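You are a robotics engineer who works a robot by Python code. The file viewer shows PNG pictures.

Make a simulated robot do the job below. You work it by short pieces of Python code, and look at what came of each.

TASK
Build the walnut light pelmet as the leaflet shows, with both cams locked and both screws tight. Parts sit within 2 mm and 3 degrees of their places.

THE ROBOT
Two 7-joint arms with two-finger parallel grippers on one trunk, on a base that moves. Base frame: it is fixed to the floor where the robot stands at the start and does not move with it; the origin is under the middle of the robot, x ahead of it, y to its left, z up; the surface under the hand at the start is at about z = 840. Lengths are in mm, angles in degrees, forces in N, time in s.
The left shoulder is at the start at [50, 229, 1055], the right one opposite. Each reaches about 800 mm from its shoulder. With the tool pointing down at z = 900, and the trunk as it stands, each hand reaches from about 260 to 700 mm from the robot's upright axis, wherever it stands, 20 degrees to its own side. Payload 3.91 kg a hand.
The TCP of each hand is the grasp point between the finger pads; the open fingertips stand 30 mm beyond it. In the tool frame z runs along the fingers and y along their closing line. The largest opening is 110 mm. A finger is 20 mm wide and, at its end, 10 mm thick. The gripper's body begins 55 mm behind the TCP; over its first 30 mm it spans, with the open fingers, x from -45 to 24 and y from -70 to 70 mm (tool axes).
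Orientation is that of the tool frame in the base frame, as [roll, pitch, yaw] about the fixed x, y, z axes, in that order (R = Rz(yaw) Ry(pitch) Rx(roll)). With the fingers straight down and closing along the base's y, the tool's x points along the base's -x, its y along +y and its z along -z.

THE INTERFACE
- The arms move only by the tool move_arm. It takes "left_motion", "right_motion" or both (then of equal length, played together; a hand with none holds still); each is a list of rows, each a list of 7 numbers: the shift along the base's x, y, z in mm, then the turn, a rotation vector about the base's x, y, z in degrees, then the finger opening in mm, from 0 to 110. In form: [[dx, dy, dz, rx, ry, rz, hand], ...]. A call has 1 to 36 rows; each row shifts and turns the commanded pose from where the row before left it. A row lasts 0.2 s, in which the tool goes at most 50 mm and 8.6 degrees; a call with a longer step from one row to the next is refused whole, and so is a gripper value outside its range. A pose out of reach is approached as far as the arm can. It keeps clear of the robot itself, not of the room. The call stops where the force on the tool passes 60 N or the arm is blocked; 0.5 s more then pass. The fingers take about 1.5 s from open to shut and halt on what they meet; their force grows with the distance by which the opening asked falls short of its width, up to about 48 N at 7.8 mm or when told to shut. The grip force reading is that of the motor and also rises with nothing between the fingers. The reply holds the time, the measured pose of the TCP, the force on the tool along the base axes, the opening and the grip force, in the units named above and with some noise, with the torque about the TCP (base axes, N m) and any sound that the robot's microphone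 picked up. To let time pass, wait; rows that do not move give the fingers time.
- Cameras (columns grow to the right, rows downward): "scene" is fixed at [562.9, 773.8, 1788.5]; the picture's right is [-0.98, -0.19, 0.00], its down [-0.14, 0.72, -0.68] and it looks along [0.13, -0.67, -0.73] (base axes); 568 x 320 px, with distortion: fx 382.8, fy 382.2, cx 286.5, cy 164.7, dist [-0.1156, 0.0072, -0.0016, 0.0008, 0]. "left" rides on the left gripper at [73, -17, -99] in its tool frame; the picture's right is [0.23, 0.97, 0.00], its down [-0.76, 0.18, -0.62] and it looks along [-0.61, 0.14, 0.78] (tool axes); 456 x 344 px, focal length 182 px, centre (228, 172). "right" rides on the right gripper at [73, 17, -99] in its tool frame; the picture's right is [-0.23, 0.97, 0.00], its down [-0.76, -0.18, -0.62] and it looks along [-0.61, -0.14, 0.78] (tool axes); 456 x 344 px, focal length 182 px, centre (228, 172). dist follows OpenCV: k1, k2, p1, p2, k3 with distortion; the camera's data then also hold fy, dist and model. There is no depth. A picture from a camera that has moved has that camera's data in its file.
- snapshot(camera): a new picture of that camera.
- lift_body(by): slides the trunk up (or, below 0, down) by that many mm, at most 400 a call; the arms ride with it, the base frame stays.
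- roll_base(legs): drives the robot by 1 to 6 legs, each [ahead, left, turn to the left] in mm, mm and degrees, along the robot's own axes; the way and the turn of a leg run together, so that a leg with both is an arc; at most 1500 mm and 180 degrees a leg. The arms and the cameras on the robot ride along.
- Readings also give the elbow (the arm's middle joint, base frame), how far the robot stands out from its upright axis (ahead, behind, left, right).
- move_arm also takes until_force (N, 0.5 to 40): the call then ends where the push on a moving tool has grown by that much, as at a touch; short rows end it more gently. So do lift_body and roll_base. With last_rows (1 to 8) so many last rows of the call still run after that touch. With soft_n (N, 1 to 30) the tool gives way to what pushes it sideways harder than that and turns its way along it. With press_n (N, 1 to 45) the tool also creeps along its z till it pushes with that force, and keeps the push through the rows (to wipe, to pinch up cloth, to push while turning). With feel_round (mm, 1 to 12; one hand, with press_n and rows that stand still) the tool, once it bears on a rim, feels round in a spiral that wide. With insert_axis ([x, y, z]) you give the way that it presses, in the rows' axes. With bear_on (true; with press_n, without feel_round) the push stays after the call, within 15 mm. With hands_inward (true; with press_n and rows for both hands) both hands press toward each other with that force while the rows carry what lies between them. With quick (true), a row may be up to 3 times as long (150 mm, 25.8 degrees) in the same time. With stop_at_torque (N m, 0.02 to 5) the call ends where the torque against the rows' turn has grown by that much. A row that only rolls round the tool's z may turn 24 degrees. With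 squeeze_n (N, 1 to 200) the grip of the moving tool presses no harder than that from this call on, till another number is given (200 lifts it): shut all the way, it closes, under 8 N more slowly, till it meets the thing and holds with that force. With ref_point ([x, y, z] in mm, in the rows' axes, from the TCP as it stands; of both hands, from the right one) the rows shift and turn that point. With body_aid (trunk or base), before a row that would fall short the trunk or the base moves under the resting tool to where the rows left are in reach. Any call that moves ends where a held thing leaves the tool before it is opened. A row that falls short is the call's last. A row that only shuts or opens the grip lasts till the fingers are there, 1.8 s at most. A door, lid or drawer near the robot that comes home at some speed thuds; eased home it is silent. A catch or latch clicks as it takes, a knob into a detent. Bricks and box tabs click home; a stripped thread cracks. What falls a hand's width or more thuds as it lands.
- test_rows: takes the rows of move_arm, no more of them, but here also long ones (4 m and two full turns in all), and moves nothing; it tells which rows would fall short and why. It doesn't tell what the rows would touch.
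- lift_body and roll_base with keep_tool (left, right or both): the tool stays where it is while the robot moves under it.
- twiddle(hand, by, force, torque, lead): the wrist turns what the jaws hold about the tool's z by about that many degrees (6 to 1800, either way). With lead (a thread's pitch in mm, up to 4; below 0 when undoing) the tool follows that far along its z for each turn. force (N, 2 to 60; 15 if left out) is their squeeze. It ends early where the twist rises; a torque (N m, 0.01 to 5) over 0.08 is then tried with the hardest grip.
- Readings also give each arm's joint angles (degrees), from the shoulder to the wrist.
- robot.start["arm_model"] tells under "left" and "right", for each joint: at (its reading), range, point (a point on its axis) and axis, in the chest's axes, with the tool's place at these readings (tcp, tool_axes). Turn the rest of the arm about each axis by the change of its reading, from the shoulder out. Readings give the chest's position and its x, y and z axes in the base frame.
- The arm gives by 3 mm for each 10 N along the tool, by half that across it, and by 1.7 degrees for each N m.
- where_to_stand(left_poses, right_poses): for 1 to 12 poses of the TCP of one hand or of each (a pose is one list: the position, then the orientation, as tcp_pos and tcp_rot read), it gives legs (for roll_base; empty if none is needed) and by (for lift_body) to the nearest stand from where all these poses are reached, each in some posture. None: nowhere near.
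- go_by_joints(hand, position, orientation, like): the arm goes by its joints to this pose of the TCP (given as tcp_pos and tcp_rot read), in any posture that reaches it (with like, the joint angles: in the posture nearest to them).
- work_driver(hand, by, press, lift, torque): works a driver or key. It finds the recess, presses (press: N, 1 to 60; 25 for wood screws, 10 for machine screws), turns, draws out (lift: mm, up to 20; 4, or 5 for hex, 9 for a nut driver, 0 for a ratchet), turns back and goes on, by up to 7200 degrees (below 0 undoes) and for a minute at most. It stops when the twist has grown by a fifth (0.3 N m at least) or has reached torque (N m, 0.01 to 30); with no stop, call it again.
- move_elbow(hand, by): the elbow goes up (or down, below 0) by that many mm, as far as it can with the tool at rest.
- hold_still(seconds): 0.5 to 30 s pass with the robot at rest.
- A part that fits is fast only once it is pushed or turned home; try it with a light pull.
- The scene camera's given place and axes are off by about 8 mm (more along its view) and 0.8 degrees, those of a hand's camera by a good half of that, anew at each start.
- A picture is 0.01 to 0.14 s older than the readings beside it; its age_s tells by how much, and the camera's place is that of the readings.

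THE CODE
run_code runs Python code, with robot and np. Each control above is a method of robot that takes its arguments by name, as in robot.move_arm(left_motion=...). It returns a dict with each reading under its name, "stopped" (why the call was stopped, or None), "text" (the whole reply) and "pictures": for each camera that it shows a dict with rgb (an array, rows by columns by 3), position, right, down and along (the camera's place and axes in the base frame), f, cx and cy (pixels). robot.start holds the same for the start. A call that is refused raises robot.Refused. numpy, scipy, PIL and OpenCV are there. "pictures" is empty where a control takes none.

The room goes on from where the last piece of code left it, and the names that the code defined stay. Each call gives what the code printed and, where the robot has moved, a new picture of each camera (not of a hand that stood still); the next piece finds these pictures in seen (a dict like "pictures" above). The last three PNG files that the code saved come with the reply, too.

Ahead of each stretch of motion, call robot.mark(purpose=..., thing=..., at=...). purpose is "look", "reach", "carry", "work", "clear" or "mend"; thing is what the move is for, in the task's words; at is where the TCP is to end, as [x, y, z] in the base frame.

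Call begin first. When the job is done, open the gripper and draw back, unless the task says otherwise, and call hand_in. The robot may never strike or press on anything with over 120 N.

Request:
begin()

```text
The code runs in /workdir/runs/start0.
t: 0.0
left_tcp_pos: [414.8, 37.6, 1160.3]
left_tcp_rot: [-180.0, 0.1, 180.0]
left_ft_force: [1.0, 0.5, 0.6]
left_wrist_torque: [-0.03, 0.0, 0.01]
left_opening: 110.1
left_finger_force: 0.1
left_joint angles: [120.5, 14.0, -77.0, 75.7, -63.8, 115.2, -108.9]
left_elbow: [310.3, 284.0, 1213.0]
right_tcp_pos: [400.4, -307.5, 1129.2]
right_tcp_rot: [179.9, -0.1, -180.0]
right_ft_force: [-0.1, 0.2, 0.0]
right_wrist_torque: [-0.01, -0.02, -0.01]
right_opening: 109.9
right_finger_force: 0.2
right_joint angles: [-17.4, 135.6, 37.1, 93.8, -45.9, 96.8, -151.3]
right_elbow: [132.6, -436.4, 1270.4]
trunk travel left (down, up): [-275.0, 228.0]
robot x, y, heading: [2.1, 2.2, 0.2]
stands out: [460.0, 295.0, 353.0, 512.0]
chest position: [-0.6, 1.2, 1055.4]
chest axes: [[1.0, 0.0, 0.0], [0.0, 1.0, 0.0], [0.0, 0.0, 1.0]]
at 0 s; pictures: scene, right, left
```

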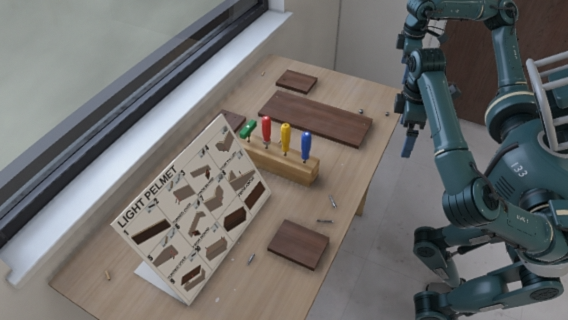

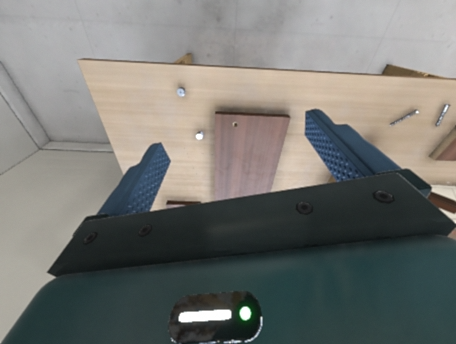

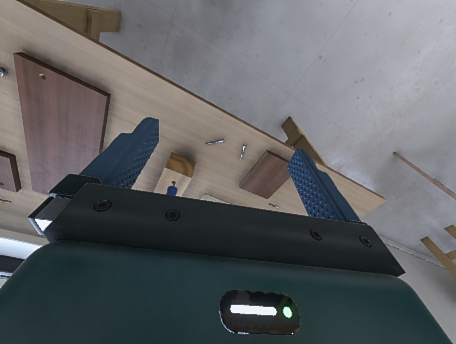

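```python
import cv2, numpy as np
from PIL import Image
print(robot.start.keys())
for k,v in robot.start['pictures'].items():
    print(k,{a:(b if a!='rgb' else b.shape) for a,b in v.items()})
print(robot.start['arm_model'])
def save(img,name,scale=3,box=None):
    im=Image.fromarray(np.asarray(img).astype(np.uint8))
    if box: im=im.crop(box)
    im=im.resize((int(im.width*scale),int(im.height*scale)),Image.LANCZOS)
    im.save(name)
P=robot.start['pictures']
save(P['scene']['rgb'],'s.png',3)
save(P['scene']['rgb'],'s2.png',6,(100,100,290,320))
```

```text
dict_keys(['stopped', 'text', 't', 'left_tcp_pos', 'left_tcp_rot', 'left_ft_force', 'left_wrist_torque', 'left_opening', 'left_finger_force', 'left_joint angles', 'left_elbow', 'right_tcp_pos', 'right_tcp_rot', 'right_ft_force', 'right_wrist_torque', 'right_opening', 'right_finger_force', 'right_joint angles', 'right_elbow', 'trunk travel left (down, up)', 'robot x, y, heading', 'stands out', 'chest position', 'chest axes', 'pictures', 'arm_model'])
scene {'position': array([ 562.9,  773.8, 1788.5]), 'right': array([-0.9816, -0.1909,  0.    ]), 'down': array([-0.1403,  0.7215, -0.678 ]), 'along': array([ 0.1294, -0.6655, -0.735 ]), 'f': 382.8, 'cx': 286.5, 'cy': 164.7, 'fy': 382.2, 'dist': array([-0.1156,  0.0072, -0.0016,  0.0008,  0.    ]), 'model': 'radial', 'age_s': 0.046, 'rgb': (320, 568, 3)}
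right {'position': array([ 326.6, -290.7, 1227.6]), 'right': array([0.2281, 0.9736, 0.0014]), 'down': array([ 0.7605, -0.179 ,  0.6242]), 'along': array([ 0.608 , -0.1413, -0.7813]), 'f': 181.8, 'cx': 228.0, 'cy': 172.0, 'age_s': 0.034, 'rgb': (344, 456, 3)}
left {'position': array([ 341.9,   20.4, 1257.4]), 'right': array([-2.264e-01,  9.741e-01, -8.000e-04]), 'down': array([0.7616, 0.1776, 0.6233]), 'along': array([ 0.6072,  0.1405, -0.7821]), 'f': 181.8, 'cx': 228.0, 'cy': 172.0, 'age_s': 0.028, 'rgb': (344, 456, 3)}
{'left': {'at': [120.48, 14.0, -77.02, 75.66, -63.81, 115.16, -108.9], 'range': [[-66.0, 170.0], [-23.0, 147.0], [-147.0, 147.0], [2.0, 144.0], [-164.0, 164.0], [-115.0, 115.0], [-172.0, 172.0]], 'point': [[50.0, 164.6, 0.0], [50.0, 229.0, 0.0], [127.8, 251.5, 45.8], [311.0, 285.1, 158.8], [355.0, 212.3, 207.6], [414.8, 37.6, 294.4], [414.8, 37.6, 239.4]], 'axis': [[0.0, -1.0, 0.0], [-0.5072, 0.0, 0.8618], [-0.8362, -0.2419, -0.4921], [0.5411, -0.2179, -0.8122], [-0.2936, 0.8561, -0.4253], [0.946, 0.3243, -0.0002], [0.0001, 0.0001, 1.0]], 'slides': [False, False, False, False, False, False, False], 'tcp': [414.8, 37.6, 104.4], 'tool_axes': [[-1.0, -0.0003, 0.0001], [-0.0003, 1.0, -0.0001], [-0.0001, -0.0001, -1.0]]}, 'right': {'at': [-17.38, 135.57, 37.13, 93.83, -45.9, 96.83, -151.29], 'range': [[-66.0, 170.0], [-23.0, 147.0], [-147.0, 147.0], [2.0, 144.0], [-164.0, 164.0], [-115.0, 115.0], [-172.0, 172.0]], 'point': [[50.0, -164.6, 0.0], [50.0, -229.0, 0.0], [69.8, -294.1, 63.4], [133.8, -437.4, 214.6], [222.9, -405.0, 239.8], [400.6, -307.8, 264.2], [400.6, -307.8, 209.2]], 'axis': [[0.0, -1.0, 0.0], [-0.9544, 0.0, 0.2986], [0.2132, -0.7001, 0.6815], [-0.4093, 0.5693, 0.713], [0.8709, 0.4768, 0.1193], [-0.4802, 0.8772, -0.0001], [0.0003, 0.0001, -1.0]],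 'slides': [False, False, False, False, False, False, False], 'tcp': [400.6, -307.8, 74.2], 'tool_axes': [[-1.0, 0.0002, -0.0003], [0.0002, 1.0, 0.0001], [0.0003, 0.0001, -1.0]]}}
at 0 s; pictures: s.png, s2.png
```

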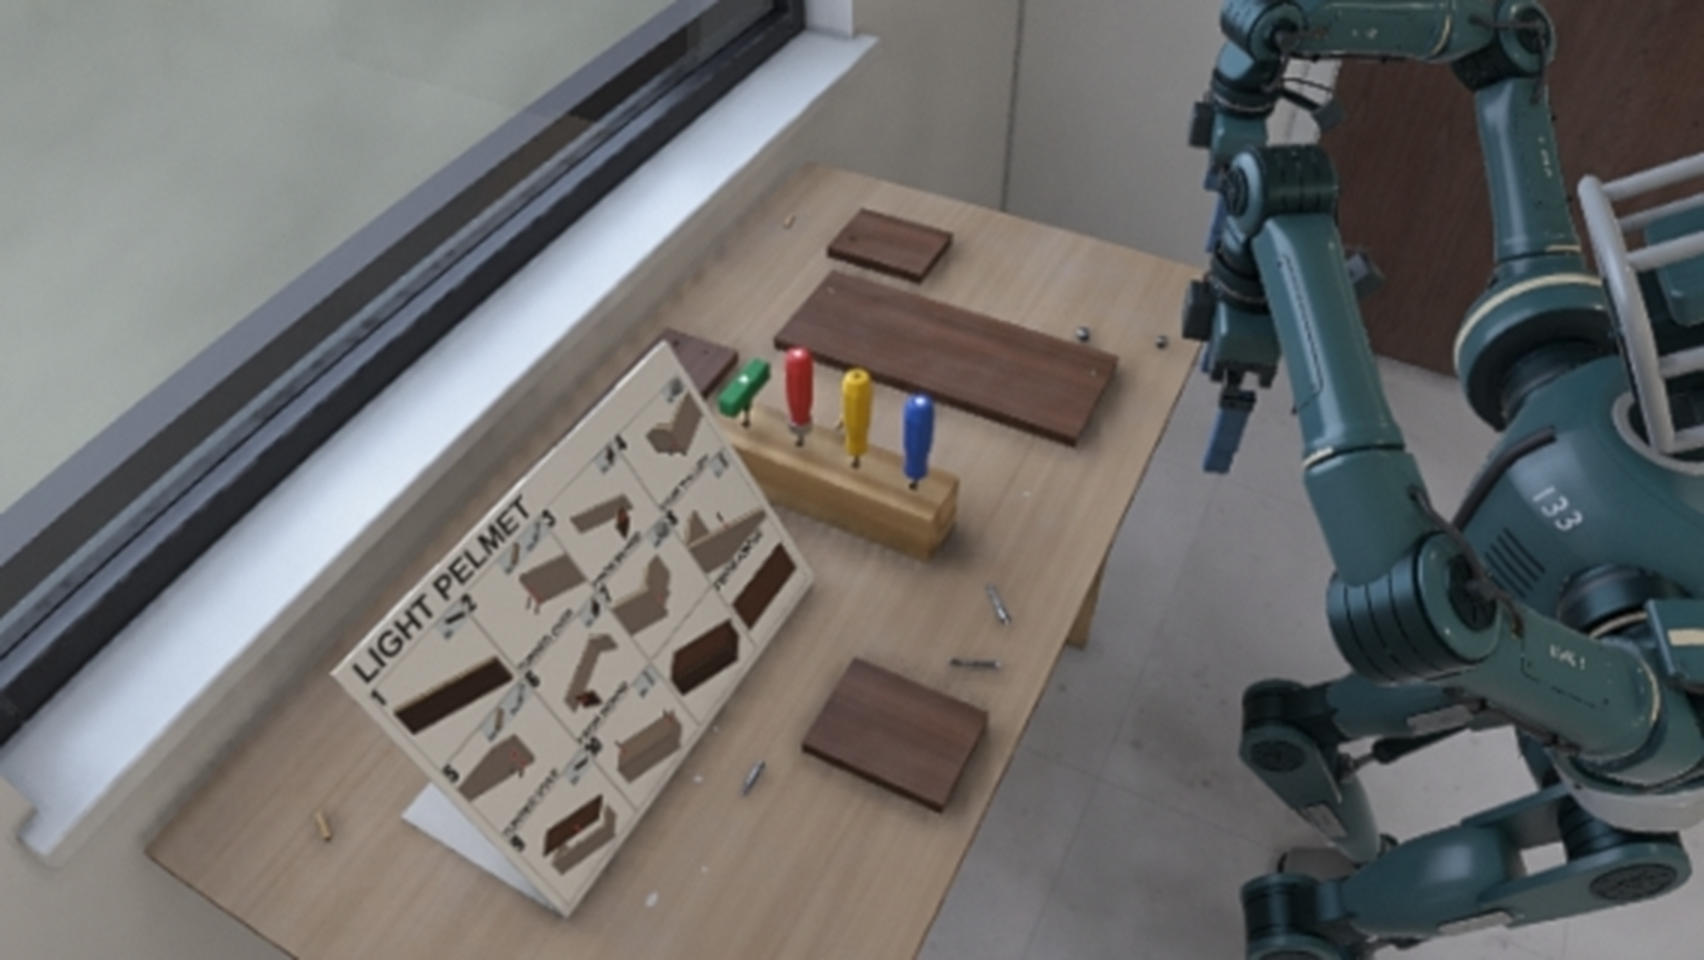

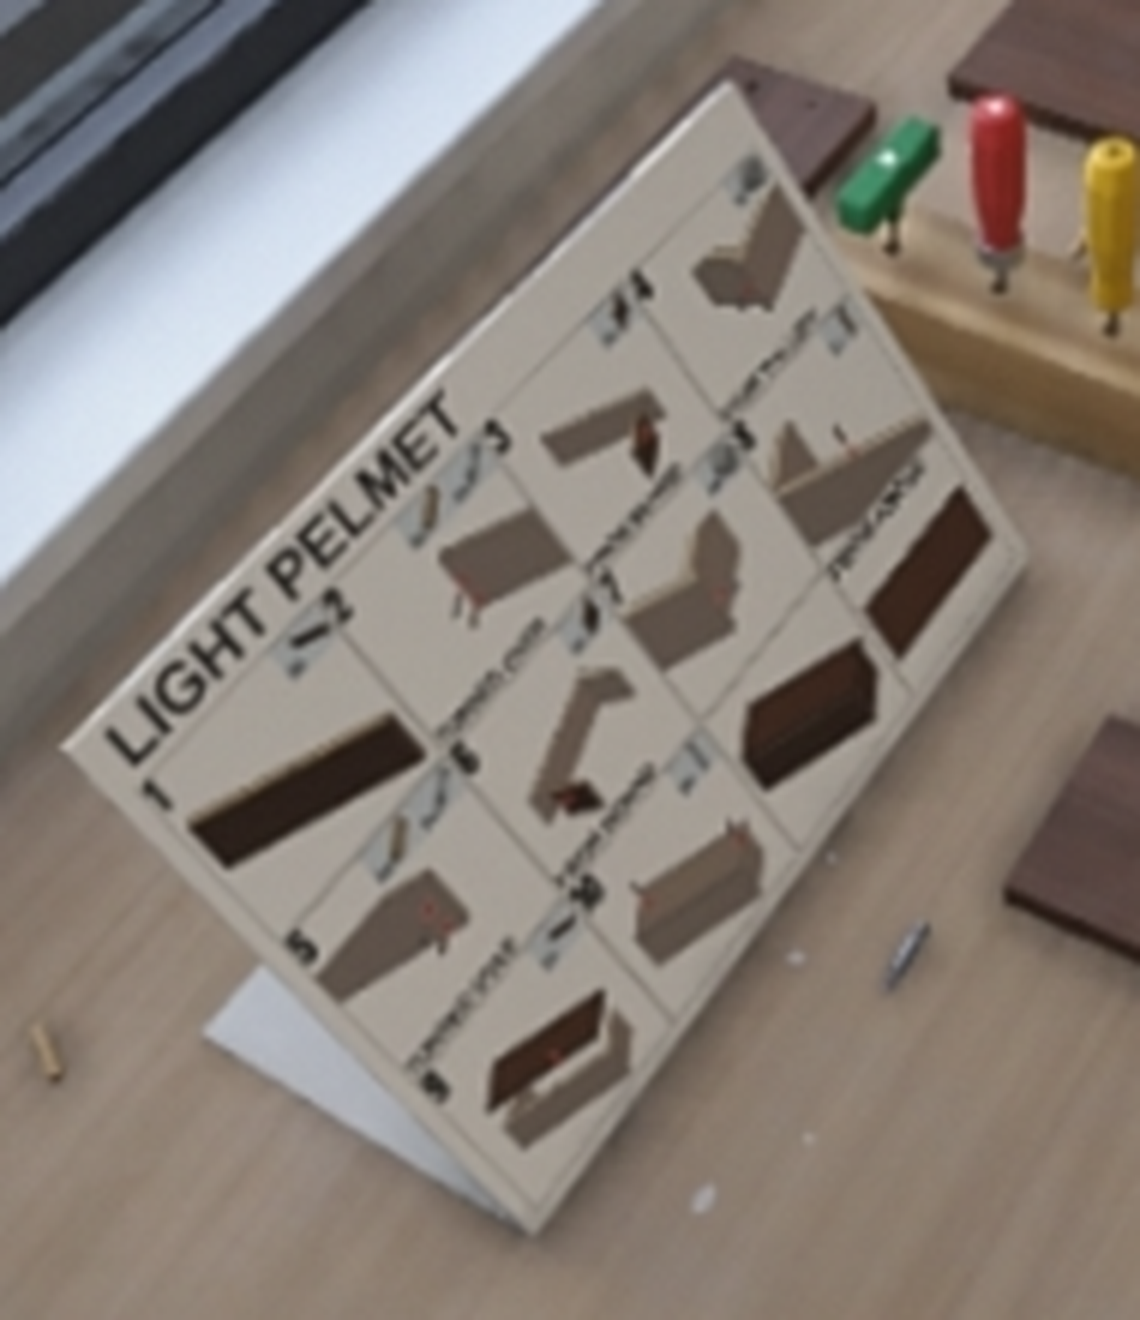

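```python
from scipy.spatial.transform import Rotation as Rot
np.set_printoptions(precision=1,suppress=True,linewidth=160)
def ray(c,u,v):
    if 'dist' in c and c['dist'] is not None:
        K=np.array([[c['f'],0,c['cx']],[0,c.get('fy',c['f']),c['cy']],[0,0,1.]])
        x,y=cv2.undistortPoints(np.array([[[u,v]]],float),K,np.array(c['dist'],float))[0,0]
    else:
        x,y=(u-c['cx'])/c['f'],(v-c['cy'])/c['f']
    d=np.array(c['along'])+x*np.array(c['right'])+y*np.array(c['down'])
    return np.array(c['position'],float),d/np.linalg.norm(d)
def bp(c,u,v,z=840):
    o,d=ray(c,u,v); return o+d*(z-o[2])/d[2]
def proj(c,p):
    p=np.atleast_2d(np.array(p,float))-np.array(c['position'])
    X=np.stack([p@np.array(c['right']),p@np.array(c['down']),p@np.array(c['along'])],1)
    x,y=X[:,0]/X[:,2],X[:,1]/X[:,2]
    if 'dist' in c and c['dist'] is not None:
        k1,k2,p1,p2,k3=c['dist']; r2=x*x+y*y; f=1+k1*r2+k2*r2*r2+k3*r2**3
        x,y=x*f+2*p1*x*y+p2*(r2+2*x*x), y*f+p1*(r2+2*y*y)+2*p2*x*y
    o=np.stack([x*c['f']+c['cx'],y*c.get('fy',c['f'])+c['cy']],1)
    return o[0] if len(o)==1 else o
def tri(obs):
    A=np.zeros((3,3));b=np.zeros(3)
    for c,u,v in obs:
        o,d=ray(c,u,v);M=np.eye(3)-np.outer(d,d);A+=M;b+=M@o
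    p=np.linalg.solve(A,b)
    return p,[np.round(np.linalg.norm(np.cross(p-ray(c,u,v)[0],ray(c,u,v)[1])),1) for c,u,v in obs]
def snap(cam,n=1):
    ims=[]
    for i in range(n):
        r=robot.snapshot(camera=cam); c=r['pictures'][cam]; ims.append(c['rgb'].astype(float))
    c=dict(c); c['rgb']=np.mean(ims,0); return c
S0=snap('scene',12)
sc=lambda u,v:( (u+0.5)/3-0.5,(v+0.5)/3-0.5)
pts={'tblFR':(1203,268),'tblBR':(810,163),'tblBL':(146,852),'tblF':(915,958),
'long1':(833,272),'long2':(1117,356),'long3':(1076,432),'long4':(777,338),
'sm1':(862,209),'sm2':(952,233),'sm3':(920,273),'sm4':(829,247),
'sB1':(858,659),'sB2':(988,712),'sB3':(942,798),'sB4':(804,738),
'hid1':(668,329),'hid2':(738,352),
'cam1':(1083,334),'cam2':(1161,342),'bolt1':(998,604),'bolt2':(975,663),'scr':(753,777),'dow1':(322,825),'dow2':(790,220),
'lfBL':(567,915),'lfBR':(815,577),'blk':(930,557),'blk2':(955,525)}
for k,(u,v) in pts.items():
    z=856 if k[:2] in('lo','sm','sB','hi') else 842
    print(k,bp(S0,*sc(u,v),z))
save(S0['rgb'],'s.png',6,(200,40,420,200))
save(P['left']['rgb'],'l.png',3)
save(P['right']['rgb'],'r.png',3)
```

```text
tblFR [ 342.9 -597.9  842. ]
tblBR [ 940.2 -756.1  842. ]
tblBL [1287.2  480.4  842. ]
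tblF [585.3 422.2 842. ]
long1 [ 842.1 -466.9  856. ]
long2 [ 456.9 -364.9  856. ]
long3 [ 499.1 -217.1  856. ]
long4 [ 882.8 -316.7  856. ]
sm1 [ 832.6 -624.4  856. ]
sm2 [ 696.6 -589.4  856. ]
sm3 [ 726.2 -487.2  856. ]
sm4 [ 859.6 -522.8  856. ]
sB1 [687.8 144.5 856. ]
sB2 [555.4 180.9 856. ]
sB3 [585.  278.3 856. ]
sB4 [719.9 241.4 856. ]
hid1 [1025.  -308.3  856. ]
hid2 [ 924.3 -280.9  856. ]
cam1 [ 500.6 -417.6  842. ]
cam2 [ 399.8 -421.7  842. ]
bolt1 [560.8  40.3 842. ]
bolt2 [574.8 117.8 842. ]
scr [759.2 283.  842. ]
dow1 [1134.3  414.8  842. ]
dow2 [ 933.9 -597.7  842. ]
lfBL [882.5 445.  842. ]
lfBR [754.1  41.3 842. ]
blk [639.4  -8.9 842. ]
blk2 [619.4 -59.1 842. ]
at 0 s; pictures: s.png, l.png, r.png
```

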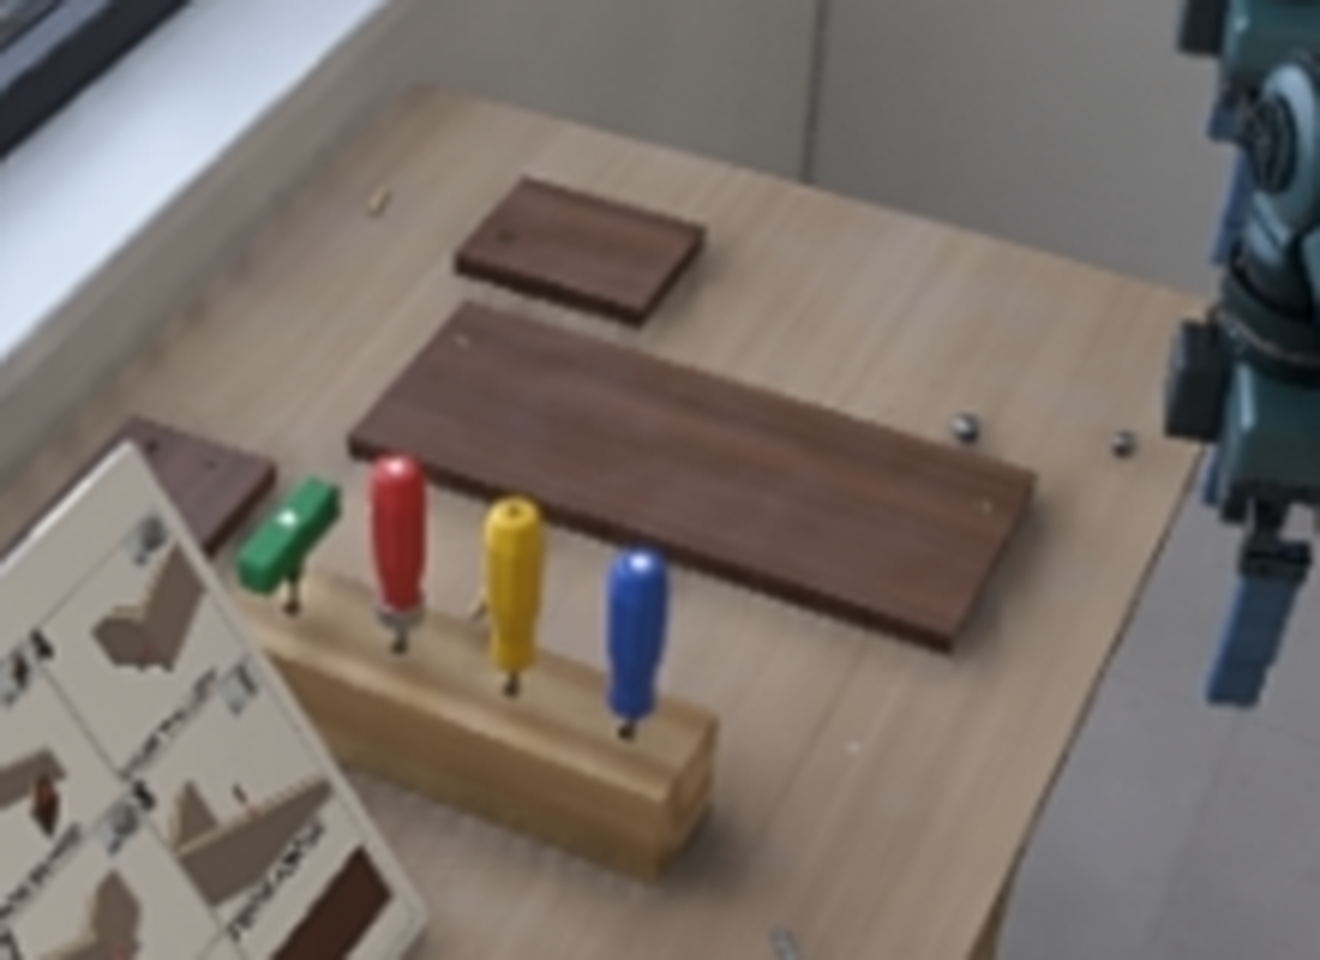

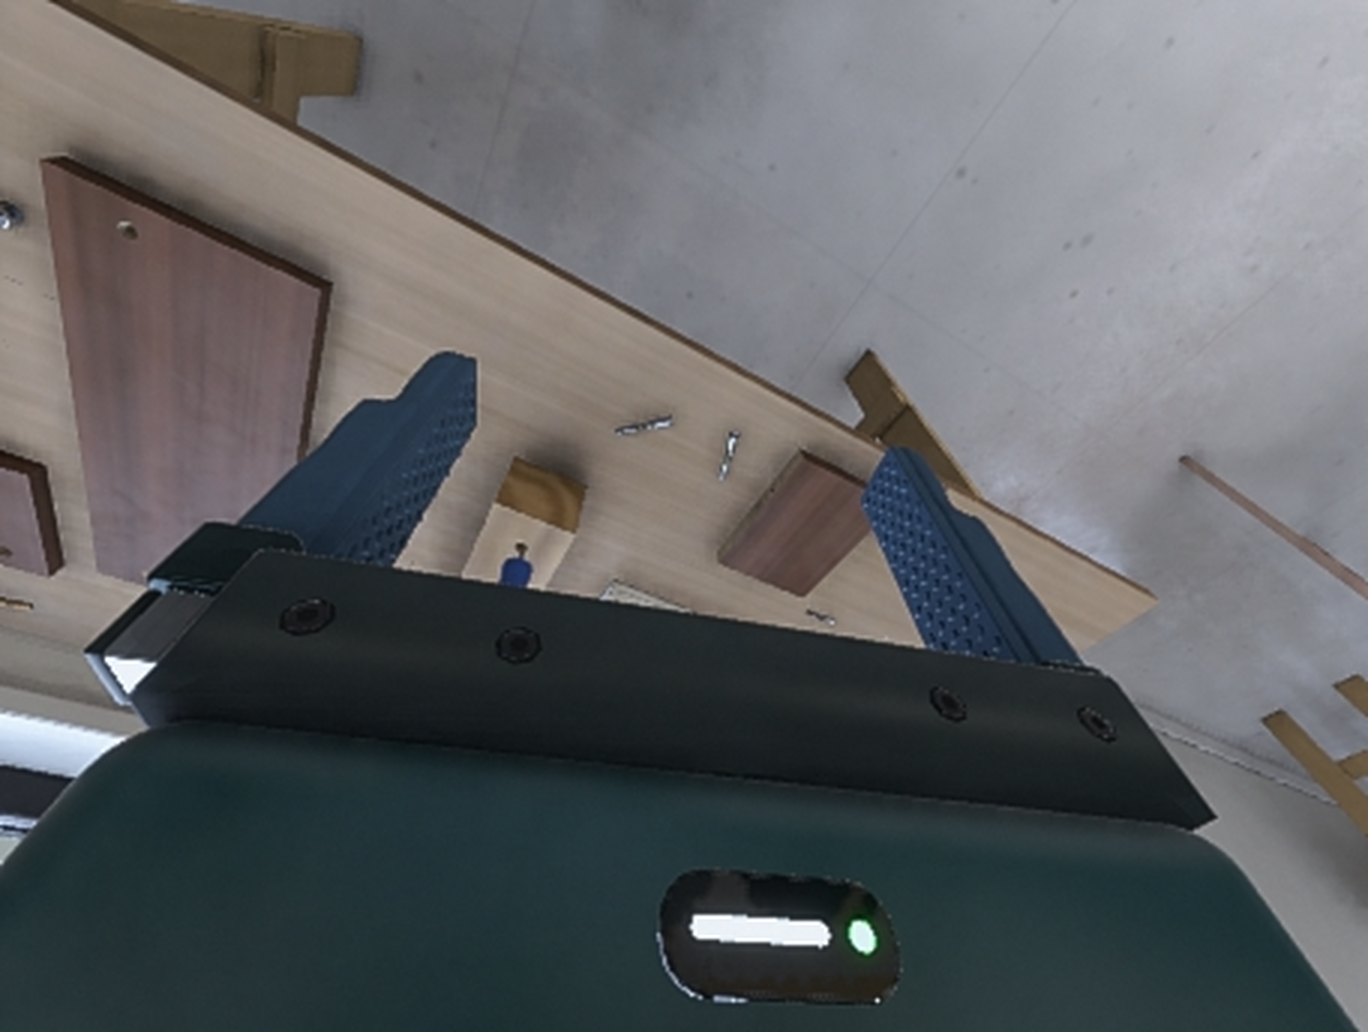

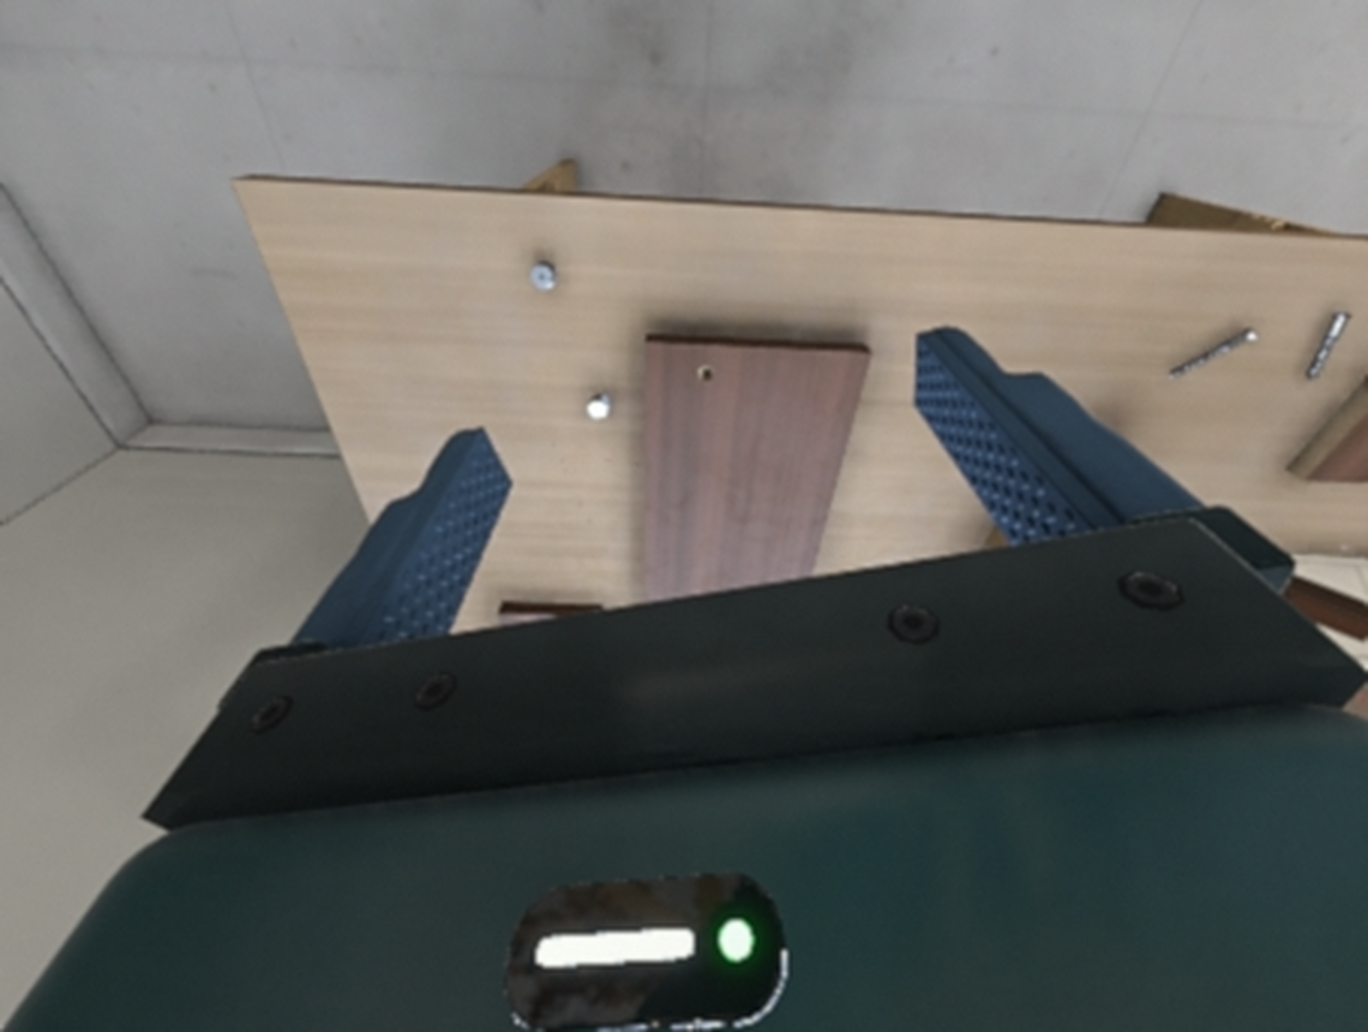

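```python
S0=snap('scene',30)
K=np.array([[S0['f'],0,S0['cx']],[0,S0['fy'],S0['cy']],[0,0,1.]])
cor=[sc(333,672),sc(666,341),sc(815,577),sc(567,915)]
und=cv2.undistortPoints(np.array([cor],float),K,S0['dist'])[0]
for W,H in[(420,297),(424,300),(420,320)]:
    obj=np.array([[0,0,0],[W,0,0],[W,H,0],[0,H,0]],float)
    ok,rv,tv=cv2.solvePnP(obj,np.array(cor,float),K,S0['dist'],flags=cv2.SOLVEPNP_IPPE)
    Rc=np.array([S0['right'],S0['down'],S0['along']]).T
    Rm=cv2.Rodrigues(rv)[0]
    Wp=(Rc@(Rm@obj.T+tv)).T+S0['position']
    print(W,H,Wp,proj(S0,Wp)-np.array(cor))
Hm=cv2.getPerspectiveTransform(np.float32([[0,0],[1680,0],[1680,1188],[0,1188]]),np.float32(und))
yy,xx=np.mgrid[0:1188,0:1680]
q=cv2.perspectiveTransform(np.stack([xx,yy],-1).reshape(1,-1,2).astype(np.float64),Hm)[0]
uv=cv2.projectPoints(np.c_[q,np.ones(len(q))],np.zeros(3),np.zeros(3),K,S0['dist'])[0].reshape(1188,1680,2).astype(np.float32)
im=cv2.remap(S0['rgb'].astype(np.float32),uv[...,0],uv[...,1],cv2.INTER_LANCZOS4)
save(np.clip(im*1.3,0,255),'lf.png',1)
```

```text
420 297 [[1022.5  403.4 1110.9]
 [ 896.3    2.9 1108.8]
 [ 751.7   49.8  853.7]
 [ 877.9  450.3  855.7]] [[ 0.1 -0.2]
 [-0.1  0.1]
 [ 0.1 -0.1]
 [-0.1  0.2]]
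424 300 [[1027.   399.8 1104.2]
 [ 899.5   -4.5 1102.3]
 [ 753.5   42.7  844.5]
 [ 881.1  447.   846.4]] [[ 0.1 -0.2]
 [-0.1  0.1]
 [ 0.1 -0.1]
 [-0.1  0.2]]
420 320 [[1036.7  395.  1087.5]
 [ 896.4   -0.1 1111.1]
 [ 756.8   32.4  825. ]
 [ 897.2  427.5  801.4]] [[-0.1  1.5]
 [ 0.1 -1.2]
 [-0.   1. ]
 [ 0.1 -1.2]]
Traceback (most recent call last):
  File "code3", line 13, in <module>
    Hm=cv2.getPerspectiveTransform(np.float32([[0,0],[1680,0],[1680,1188],[0,1188]]),np.float32(und))
cv2.error: OpenCV(4.12.0) /io/opencv/modules/imgproc/src/imgwarp.cpp:3565: error: (-215:Assertion failed) src.checkVector(2, CV_32F) == 4 && dst.checkVector(2, CV_32F) == 4 in function 'getPerspectiveTransform'
at 0 s; pictures: none, as the robot has not moved
```

```python
LF=np.array([[1027.,399.8,1104.2],[899.5,-4.5,1102.3],[753.5,42.7,844.5],[881.1,447.,846.4]])
def warp(c,o,ex,ey,w,h,s,interp=cv2.INTER_LANCZOS4):
    # plane origin o, unit axes ex,ey, size w,h mm, s px/mm
    yy,xx=np.mgrid[0:int(h*s),0:int(w*s)]
    Pw=np.array(o)+(xx.reshape(-1,1)/s)*np.array(ex)+(yy.reshape(-1,1)/s)*np.array(ey)
    uv=proj(c,Pw).reshape(yy.shape+(2,)).astype(np.float32)
    return np.clip(cv2.remap(np.asarray(c['rgb']).astype(np.float32),uv[...,0],uv[...,1],interp),0,255)
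lex=(LF[1]-LF[0])/424; ley=(LF[3]-LF[0])/300
im=warp(S0,LF[0],lex,ley,424,300,4)
save(np.clip(im*1.3,0,255),'lf.png',1)
```

```text
at 0 s; pictures: lf.png
```

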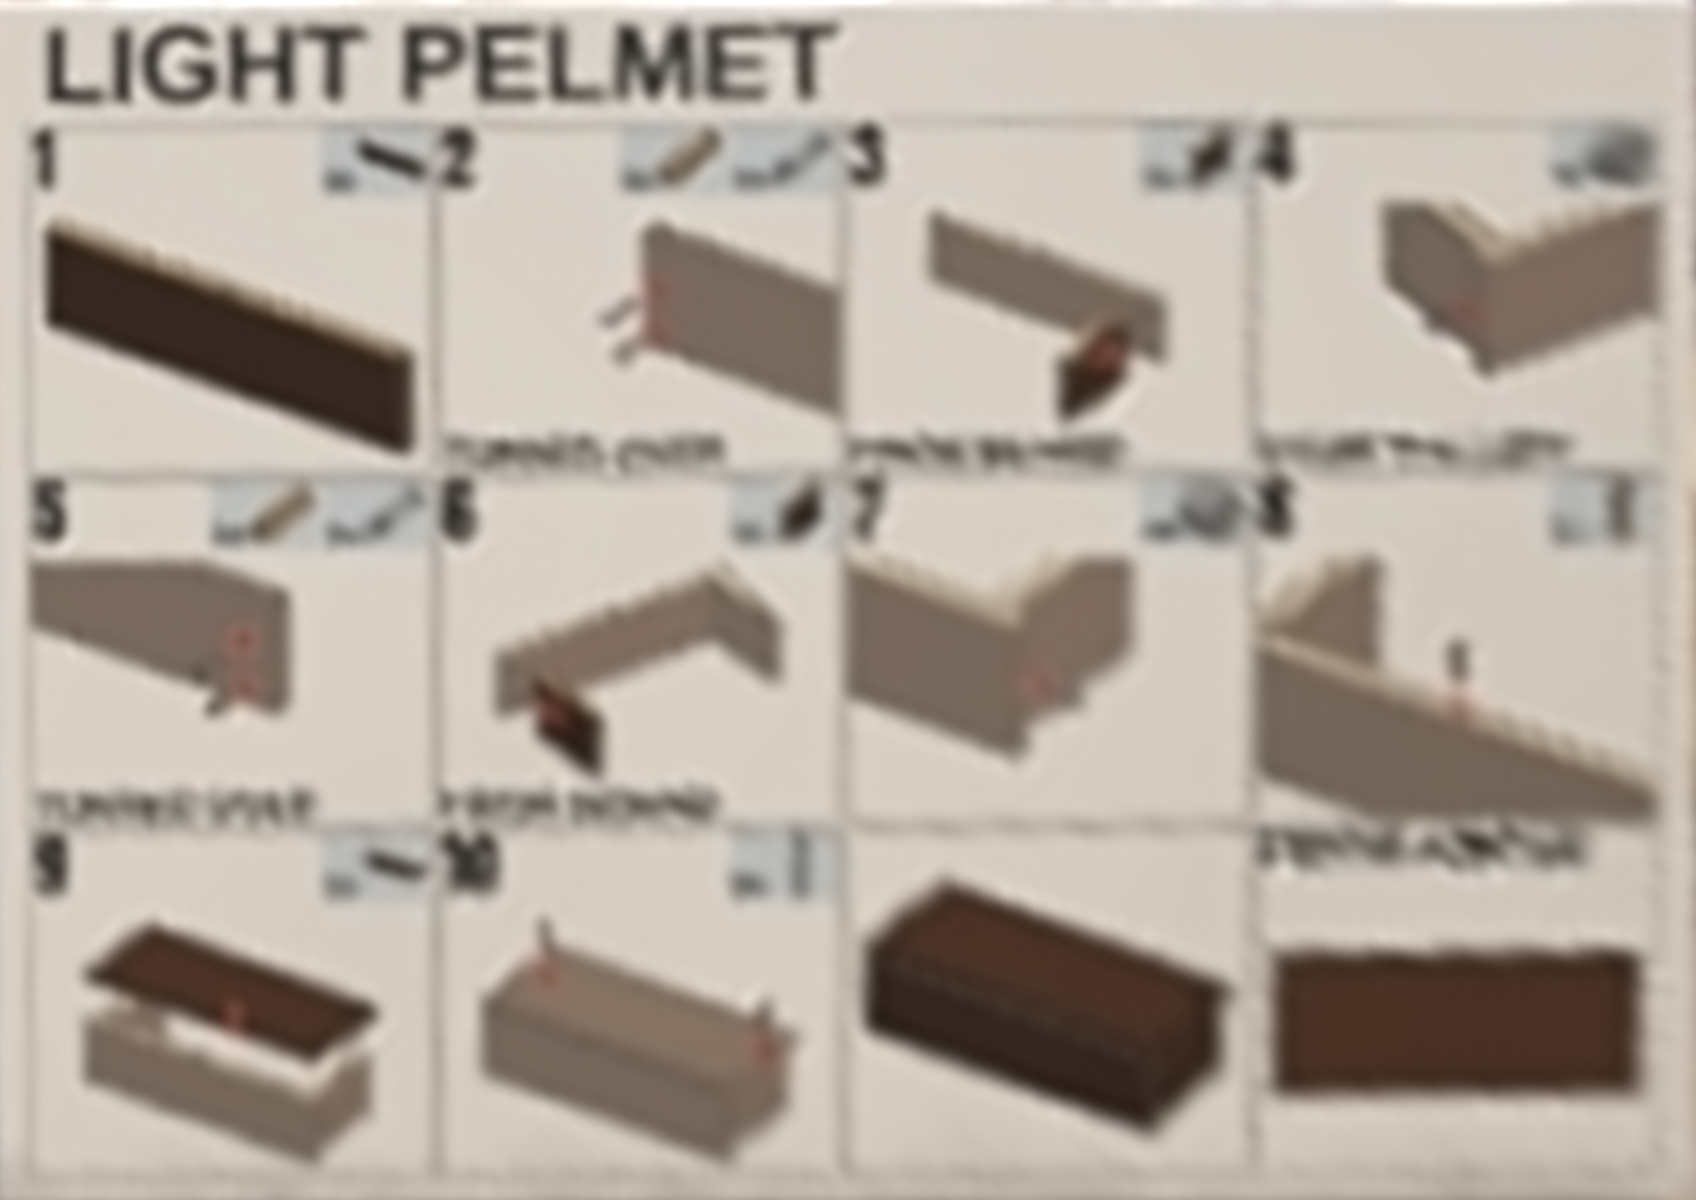

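```python
L0=snap('left',8);R0=snap('right',8)
print('edge from R',[bp(R0,*sc(u,v),840) for u,v in[(233,180),(700,202),(1360,238),(365,525)]])
print('edge from L',[bp(L0,*sc(u,v),840) for u,v in[(50,3),(500,253),(1155,600),(1090,647)]])
for z in(0,40):
  print('feet R',z,[bp(R0,*sc(u,v),z) for u,v in[(572,160),(555,165),(1165,195),(1148,222)]])
  print('feet L',z,[bp(L0,*sc(u,v),z) for u,v in[(360,35),(357,92),(868,350),(846,378)]])
  print('feet S',z,[bp(S0,*sc(u,v),z) for u,v in[(1088,648),(1070,645)]])
print(tri([(R0,*sc(1165,195)),(L0,*sc(360,35))]))
print(tri([(R0,*sc(648,338)),(L0,*sc(43,160)),(S0,*sc(1117,356))]))
print(tri([(R0,*sc(867,350)),(L0,*sc(325,288)),(S0,*sc(1076,432))]))
print(tri([(R0,*sc(705,373)),(L0,*sc(127,230))]))
for z in (100,300,400,500): print('knee',z,bp(S0,*sc(1242,740),z),bp(S0,*sc(1242,920),z),bp(S0,*sc(1285,860),z))
for z in (800,900,1000): print('chest',z,bp(S0,*sc(1455,520),z),bp(S0,*sc(1560,760),z))
print(robot.where_to_stand(left_poses=[[1134,415,872,180,0,180]]))
```

```text
edge from R [array([ 309.7, -568.6,  840. ]), array([ 386. , -294.5,  840. ]), array([503.4, 116.8, 840. ]), array([ 570. , -649.3,  840. ])]
edge from L [array([ 388.6, -333.7,  840. ]), array([463.4, -85.9, 840. ]), array([662.3, 631.4, 840. ]), array([750.4, 616.9, 840. ])]
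feet R 0 [array([ 391.5, -523.7,    0. ]), array([ 391.7, -557.9,    0. ]), array([711.1, 587. ,   0. ]), array([755.3, 568.2,   0. ])]
feet L 0 [array([ 407.1, -542.9,    0. ]), array([ 490.6, -558.7,    0. ]), array([727. , 553.9,   0. ]), array([804.5, 531.8,   0. ])]
feet S 0 [array([ 378.5, -539.6,    0. ]), array([ 412.8, -540.2,    0. ])]
feet R 40 [array([ 389.4, -516.1,   40. ]), array([ 389.6, -549.2,   40. ]), array([698.6, 558.4,  40. ]), array([741.3, 540.2,  40. ])]
feet L 40 [array([ 405., -525.,   40.]), array([ 485.9, -540.3,   40. ]), array([714.7, 537. ,  40. ]), array([789.8, 515.5,  40. ])]
feet S 40 [array([ 382.6, -510.2,   40. ]), array([ 416.2, -510.9,   40. ])]
(array([ 379.8, -110.8,  979.8]), [np.float64(24.2), np.float64(24.2)])
(array([ 458. , -345.1,  870.1]), [np.float64(6.7), np.float64(5.9), np.float64(1.7)])
(array([ 500.3, -200. ,  866.8]), [np.float64(5.8), np.float64(6.7), np.float64(3.9)])
(array([ 491.4, -313.4,  865.1]), [np.float64(5.1), np.float64(5.1)])
knee 100 [ 116.6 -322.   100. ] [120.6   1.7 100. ] [  51.2 -110.2  100. ]
knee 300 [ 169.4 -192.2  300. ] [173.   93.2 300. ] [111.8  -5.5 300. ]
knee 400 [ 195.9 -127.3  400. ] [199.2 138.9 400. ] [142.1  46.8 400. ]
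knee 500 [222.3 -62.4 500. ] [225.4 184.6 500. ] [172.4  99.2 500. ]
chest 800 [  38.2 -215.3  800. ] [-25.  102.7 800. ]
chest 900 [  91.3 -115.3  900. ] [ 34.5 170.6 900. ]
chest 1000 [ 144.4  -15.2 1000. ] [  94.   238.5 1000. ]
{'stopped': None, 'text': 'legs: [[375.0, 450.0, 0.0], [0.0, 0.0, -60.0]]\nby: 0.0', 'legs': [[375.0, 450.0, 0.0], [0.0, 0.0, -60.0]], 'by': 0.0, 'pictures': {}}
at 0 s; pictures: scene
```

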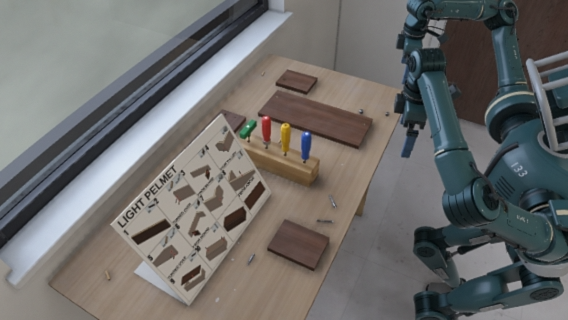

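```python
TH=np.radians(-16.3)
RT=Rot.from_euler('z',TH).as_matrix()   # table -> base
def B(p): return RT@np.array(p,float)
def T(p): return RT.T@np.array(p,float)
ST=dict(robot.start)
def upd(r):
    for k,v in r.items():
        if k not in('pictures',): ST[k]=v
    return r
def pos(h): return np.array(ST[h+'_tcp_pos'],float)
def rot(h): return Rot.from_euler('xyz',ST[h+'_tcp_rot'],degrees=True).as_matrix()
def eul(R): return Rot.from_matrix(R).as_euler('xyz',degrees=True)
def rv(v): return Rot.from_rotvec(np.array(v,float),degrees=True).as_matrix()
def unit(v): v=np.array(v,float); return v/np.linalg.norm(v)
def frame(z,x):
    # tool frame from table-frame z and approx x ; returns base-frame matrix
    z=unit(z);x=np.array(x,float);x=unit(x-z*(x@z));return RT@np.array([x,np.cross(z,x),z]).T
def down(a):  # fingers down; camera side (tool x) points to table-frame azimuth a
    a=np.radians(a);return frame([0,0,-1],[np.cos(a),np.sin(a),0])
OP={'left':110.,'right':110.}
def show(h=None):
    for k in ([h] if h else ['left','right']):
        R=RT.T@rot(k)
        print(k,'T',T(pos(k)),'z',np.round(R[:,2],3).tolist(),'x',np.round(R[:,0],3).tolist(),'op',ST[k+'_opening'],'gf',ST[k+'_finger_force'],'F',T(ST[k+'_ft_force']),'M',np.round(T(ST[k+'_wrist_torque']),2).tolist())
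        print('    j',ST[k+'_joint angles'],'elbow',T(ST[k+'_elbow']))
    x,y,hd=ST['robot x, y, heading']
    print('base T',T([x,y,0])[:2],'hd',round(hd-np.degrees(TH),1),'chest z',ST['chest position'][2],'t',ST['t'],'stopped',ST['stopped'])
def path(h,wps,v=38.,w=7.,n=None,start=None,smooth=True):
    # wps: list of (tablepos, R(base) or None, opening or None); returns rows
    p0,R0,o0=start if start else (pos(h),rot(h),OP[h])
    Ps=[p0];Rs=[R0];Os=[o0]
    for p,R,o in wps:
        Ps.append(Ps[-1] if p is None else B(p));Rs.append(Rs[-1] if R is None else R);Os.append(Os[-1] if o is None else o)
    d=[max(np.linalg.norm(Ps[i+1]-Ps[i])/v,np.degrees(Rot.from_matrix(Rs[i+1]@Rs[i].T).magnitude())/w,abs(Os[i+1]-Os[i])/16,1e-3) for i in range(len(Ps)-1)]
    cum=np.r_[0,np.cumsum(d)];tot=cum[-1]
    N=max(int(np.ceil(tot+(1.6 if smooth and tot>1.5 else 0)-1e-6)),1)
    if n: N=max(N,n)
    wt=np.ones(N)
    if smooth and N>=4: wt[0]=wt[-1]=0.4; wt[1]=wt[-2]=0.8
    s=np.cumsum(wt)/wt.sum()*tot
    rows=[];pp,Rp=p0,R0
    for t in s:
        i=min(np.searchsorted(cum,t-1e-9)-1,len(d)-1);i=max(i,0);f=min((t-cum[i])/d[i],1)
        p=Ps[i]+f*(Ps[i+1]-Ps[i]);R=Rot.from_rotvec(f*Rot.from_matrix(Rs[i+1]@Rs[i].T).as_rotvec()).as_matrix()@Rs[i]
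        o=Os[i]+f*(Os[i+1]-Os[i])
        rows.append([float(a) for a in list(p-pp)+list(Rot.from_matrix(R@Rp.T).as_rotvec(degrees=True))+[min(max(o,0),110)]]);pp,Rp=p,R
    return rows
def both(L,R,**k):
    a=path('left',L,**k);b=path('right',R,**k);n=max(len(a),len(b))
    return path('left',L,n=n,**k),path('right',R,n=n,**k)
def run(left=None,right=None,**k):
    n=len(left or right);r=None
    for i in range(0,n,36):
        a={}
        if left: a['left_motion']=left[i:i+36]
        if right: a['right_motion']=right[i:i+36]
        r=upd(robot.move_arm(**a,**k))
        if left: OP['left']=a['left_motion'][-1][6]
        if right: OP['right']=a['right_motion'][-1][6]
        if r['stopped']: print('STOP',r['stopped']);break
    extra(r);return r
def extra(r):
    for l in r['text'].split('\n'):
        key=l.split(':')[0]
        if key.startswith(('left_','right_','chest','stands','robot x','trunk travel')) or key=='t': continue
        print('  >>',l)
def go(h,wps,v=38.,w=7.,n=None,**k): return run(**{h:path(h,wps,v,w,n)},**k)
def test(h,wps,**k):
    rows=path(h,wps,v=150,w=25,smooth=False,**k);print(robot.test_rows(**{h+'_motion':rows})['text'])
def mark(p,t,at): robot.mark(purpose=p,thing=t,at=[float(a) for a in B(at)])
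def drive(tx,ty,hd,**k):
    x,y,h0=ST['robot x, y, heading'];d=B([tx,ty,0])-np.array([x,y,0]);d=Rot.from_euler('z',-h0,degrees=True).apply(d)
    dh=hd+np.degrees(TH)-h0
    if abs(dh)<0.6: dh=0.
    a=np.radians(dh)
    if dh: # arc
        V=np.array([[np.sin(a),-(1-np.cos(a))],[1-np.cos(a),np.sin(a)]])/a; d=np.linalg.solve(V,d[:2])
    r=upd(robot.roll_base(legs=[[float(d[0]),float(d[1]),float(dh)]],**k));extra(r);return r
PIC={}
def shot(cam,name,n=4):
    ims=[];ps=[];rs=[]
    for i in range(n):
        r=robot.snapshot(camera=cam);c=r['pictures'][cam];ims.append(c['rgb'].astype(float));ps.append(c['position']);rs.append([c['right'],c['down'],c['along']])
    c=dict(c);c['rgb']=np.mean(ims,0);c['position']=np.mean(ps,0);c['right'],c['down'],c['along']=np.mean(rs,0);c['cam']=cam
    PIC[name]=c;return c
r=robot.snapshot(camera='left');print(r['text'],r.keys())
def height(c,foot,top):
    o,d=ray(c,*top);t=((foot[:2]-o[:2])@d[:2])/(d[:2]@d[:2]);return o+t*d
f=bp(S0,*sc(930,557),840);t=height(S0,f,sc(935,515));print('block',T(f),T(t))
for nm,a,b in[('blue',(913,487),(920,397)),('yellow',(855,466),(857,373)),('red',(799,445),(798,351)),('green',(746,426),(745,380))]:
    f=bp(S0,*sc(*a),t[2]);print(nm,T(f),T(height(S0,f,sc(*b))))
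for z in(900,950,1000,1050): print('sill',z,T(bp(S0,*sc(878,39),z)),T(bp(S0,*sc(45,850),z)))
print(T(bp(S0,*sc(810,163),840)),T(bp(S0,*sc(146,852),840)),'prop',T(bp(S0,*sc(403,818),842)),'x',T(bp(S0,*sc(838,425),844)))
```

```text
taken dict_keys(['stopped', 'text', 'taken', 'pictures'])
block [616.8 169.4 840. ] [614.9 168.6 908. ]
blue [652.  143.4 908. ] [ 649.7  142.4 1036. ]
yellow [720.3 144.  908. ] [ 718.2  142.9 1039.7]
red [789.1 143.7 908. ] [ 785.6  141.6 1040.9]
green [856.  144.6 908. ] [852.9 142.4 975.4]
sill 900 [1159.6 -784.4  900. ] [1137.8  875.9  900. ]
sill 950 [1112.5 -689.6  950. ] [1092.   877.3  950. ]
sill 1000 [1065.4 -594.7 1000. ] [1046.1  878.7 1000. ]
sill 1050 [1018.4 -499.9 1050. ] [1000.3  880.1 1050. ]
[1116.3 -464.7  840. ] [1102.3  822.2  840. ] prop [910.2 673.4 842. ] x [798.4  38.1 844. ]
at 0 s; pictures: none, as the robot has not moved
```

```python
PIC['S0']=dict(S0,cam='scene');PIC['L0']=dict(L0,cam='left');PIC['R0']=dict(R0,cam='right')
for z in(900,950,1000,1050): print('sill L',z,T(bp(L0,*sc(2,712),z)),T(bp(L0,*sc(130,735),z)))
CAM={'left':(np.array([73,-17,-99.]),np.array([[0.23,0.97,0],[-0.76,0.18,-0.62],[-0.61,0.14,0.78]])),'right':None}
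for h,c in(('left',P['left']),('right',P['right'])):
    R=rot(h);Rc=np.array([c['right'],c['down'],c['along']])@R
    u,s,vt=np.linalg.svd(Rc);CAM[h]=(R.T@(c['position']-pos(h)),u@vt);print(CAM[h][0],np.round(CAM[h][1],3).tolist())
def campose(h,cp,along,dwn):
    # tool pose (table pos, base R) that puts the camera at cp (table) with given axes
    a=unit(along);d=np.array(dwn,float);d=unit(d-a*(a@d));Rw=np.array([np.cross(d,a),d,a])
    R=Rw.T@CAM[h][1]; return np.array(cp)-R@CAM[h][0], RT@R
LT=np.array([T(p) for p in LF]);print(LT)
lu=unit(LT[1]-LT[0]);ld=unit(LT[3]-LT[0]);ln=np.cross(lu,ld);print(ln)
pL,RL=campose('left',LT[0]+lu*212+ld*45-ln*205,ln,-ld);print(pL,RT.T@RL)
mark('look','leaflet',pL)
drive(185,235,16.3);show()
test('left',[(pL,RL,110)])
```

```text
sill L 900 [1219.6 -299.7  900. ] [1205.6 -171.8  900. ]
sill L 950 [1094.1 -241.6  950. ] [1082.  -131.6  950. ]
sill L 1000 [ 968.6 -183.5 1000. ] [ 958.5  -91.4 1000. ]
sill L 1050 [ 843.1 -125.4 1050. ] [ 834.9  -51.2 1050. ]
[ 72.7 -17.2 -97.2] [[0.226, 0.974, 0.0], [-0.763, 0.178, -0.622], [-0.606, 0.14, 0.783]]
[ 74.   17.  -98.2] [[-0.228, 0.974, -0.0], [-0.759, -0.178, -0.626], [-0.609, -0.143, 0.78]]
[[ 873.5  672.  1104.2]
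 [ 864.6  248.1 1102.3]
 [ 711.2  252.5  844.5]
 [ 720.2  676.3  846.4]]
[ 0.9 -0.  -0.5]
[ 774.3  462.3 1105. ] [[-0.9  0.2  0.4]
 [ 0.2  1.  -0. ]
 [-0.3  0.1 -0.9]]
left T [ 570.8  385.6 1159.8] z [0.002, 0.0, -1.0] x [-0.96, -0.281, -0.002] op 110.1 gf 0.0 F [ 0.8 -0.3  0.6] M [-0.0, -0.03, -0.01]
    j [120.5, 14.0, -77.0, 75.7, -63.8, 115.2, -108.9] elbow [ 403.1  594.9 1210.5]
right T [ 653.9   49.2 1128.4] z [-0.002, 0.001, -1.0] x [-0.96, -0.281, 0.002] op 109.9 gf 0.1 F [0.6 0.8 0.5] M [0.02, -0.02, 0.01]
    j [-17.4, 135.6, 37.1, 93.8, -45.9, 96.8, -151.3] elbow [ 433.  -150.7 1266.2]
base T [184.1 232.9] hd 16.4 chest z 1054.1 t 2.5 stopped None
every row is in reach
at 2 s; pictures: scene, right, left
```

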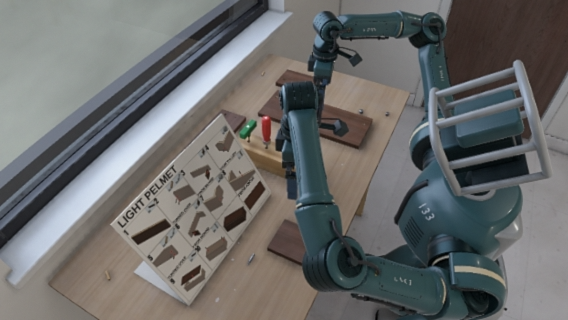

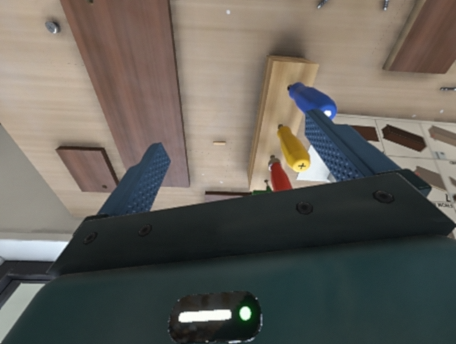

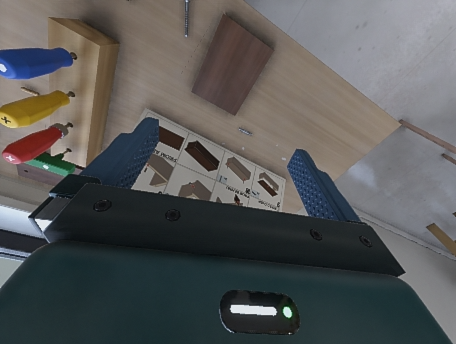

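```python
shot('left','L1');shot('right','R1');shot('scene','S1')
save(PIC['R1']['rgb'],'r.png',4,(0,0,456,230))
save(PIC['L1']['rgb'],'l.png',4,(0,0,456,230))
mark('look','leaflet',pL)
go('left',[(pL,RL,110)]);show('left')
c=shot('left','L2',8)
im=warp(c,LF[0]-lex*15-ley*15,lex,ley,454,330,4)
save(np.clip(im*1.3,0,255),'lf.png',1)
```

```text
>> left joints allow a turn about the tool's z of: [0.0, -340.0]
left T [ 773.9  461.8 1104. ] z [0.352, -0.005, -0.936] x [-0.907, 0.245, -0.342] op 110.1 gf 0.1 F [-0.1  0.2 -0.8] M [-0.0, -0.02, 0.01]
    j [111.6, 4.6, -84.0, 41.0, -88.8, 92.0, -172.8] elbow [ 442.9  554.  1170.6]
base T [184.3 233.3] hd 16.4 chest z 1053.8 t 4.5 stopped None
at 4 s; pictures: scene, left, r.png, l.png, lf.png
```

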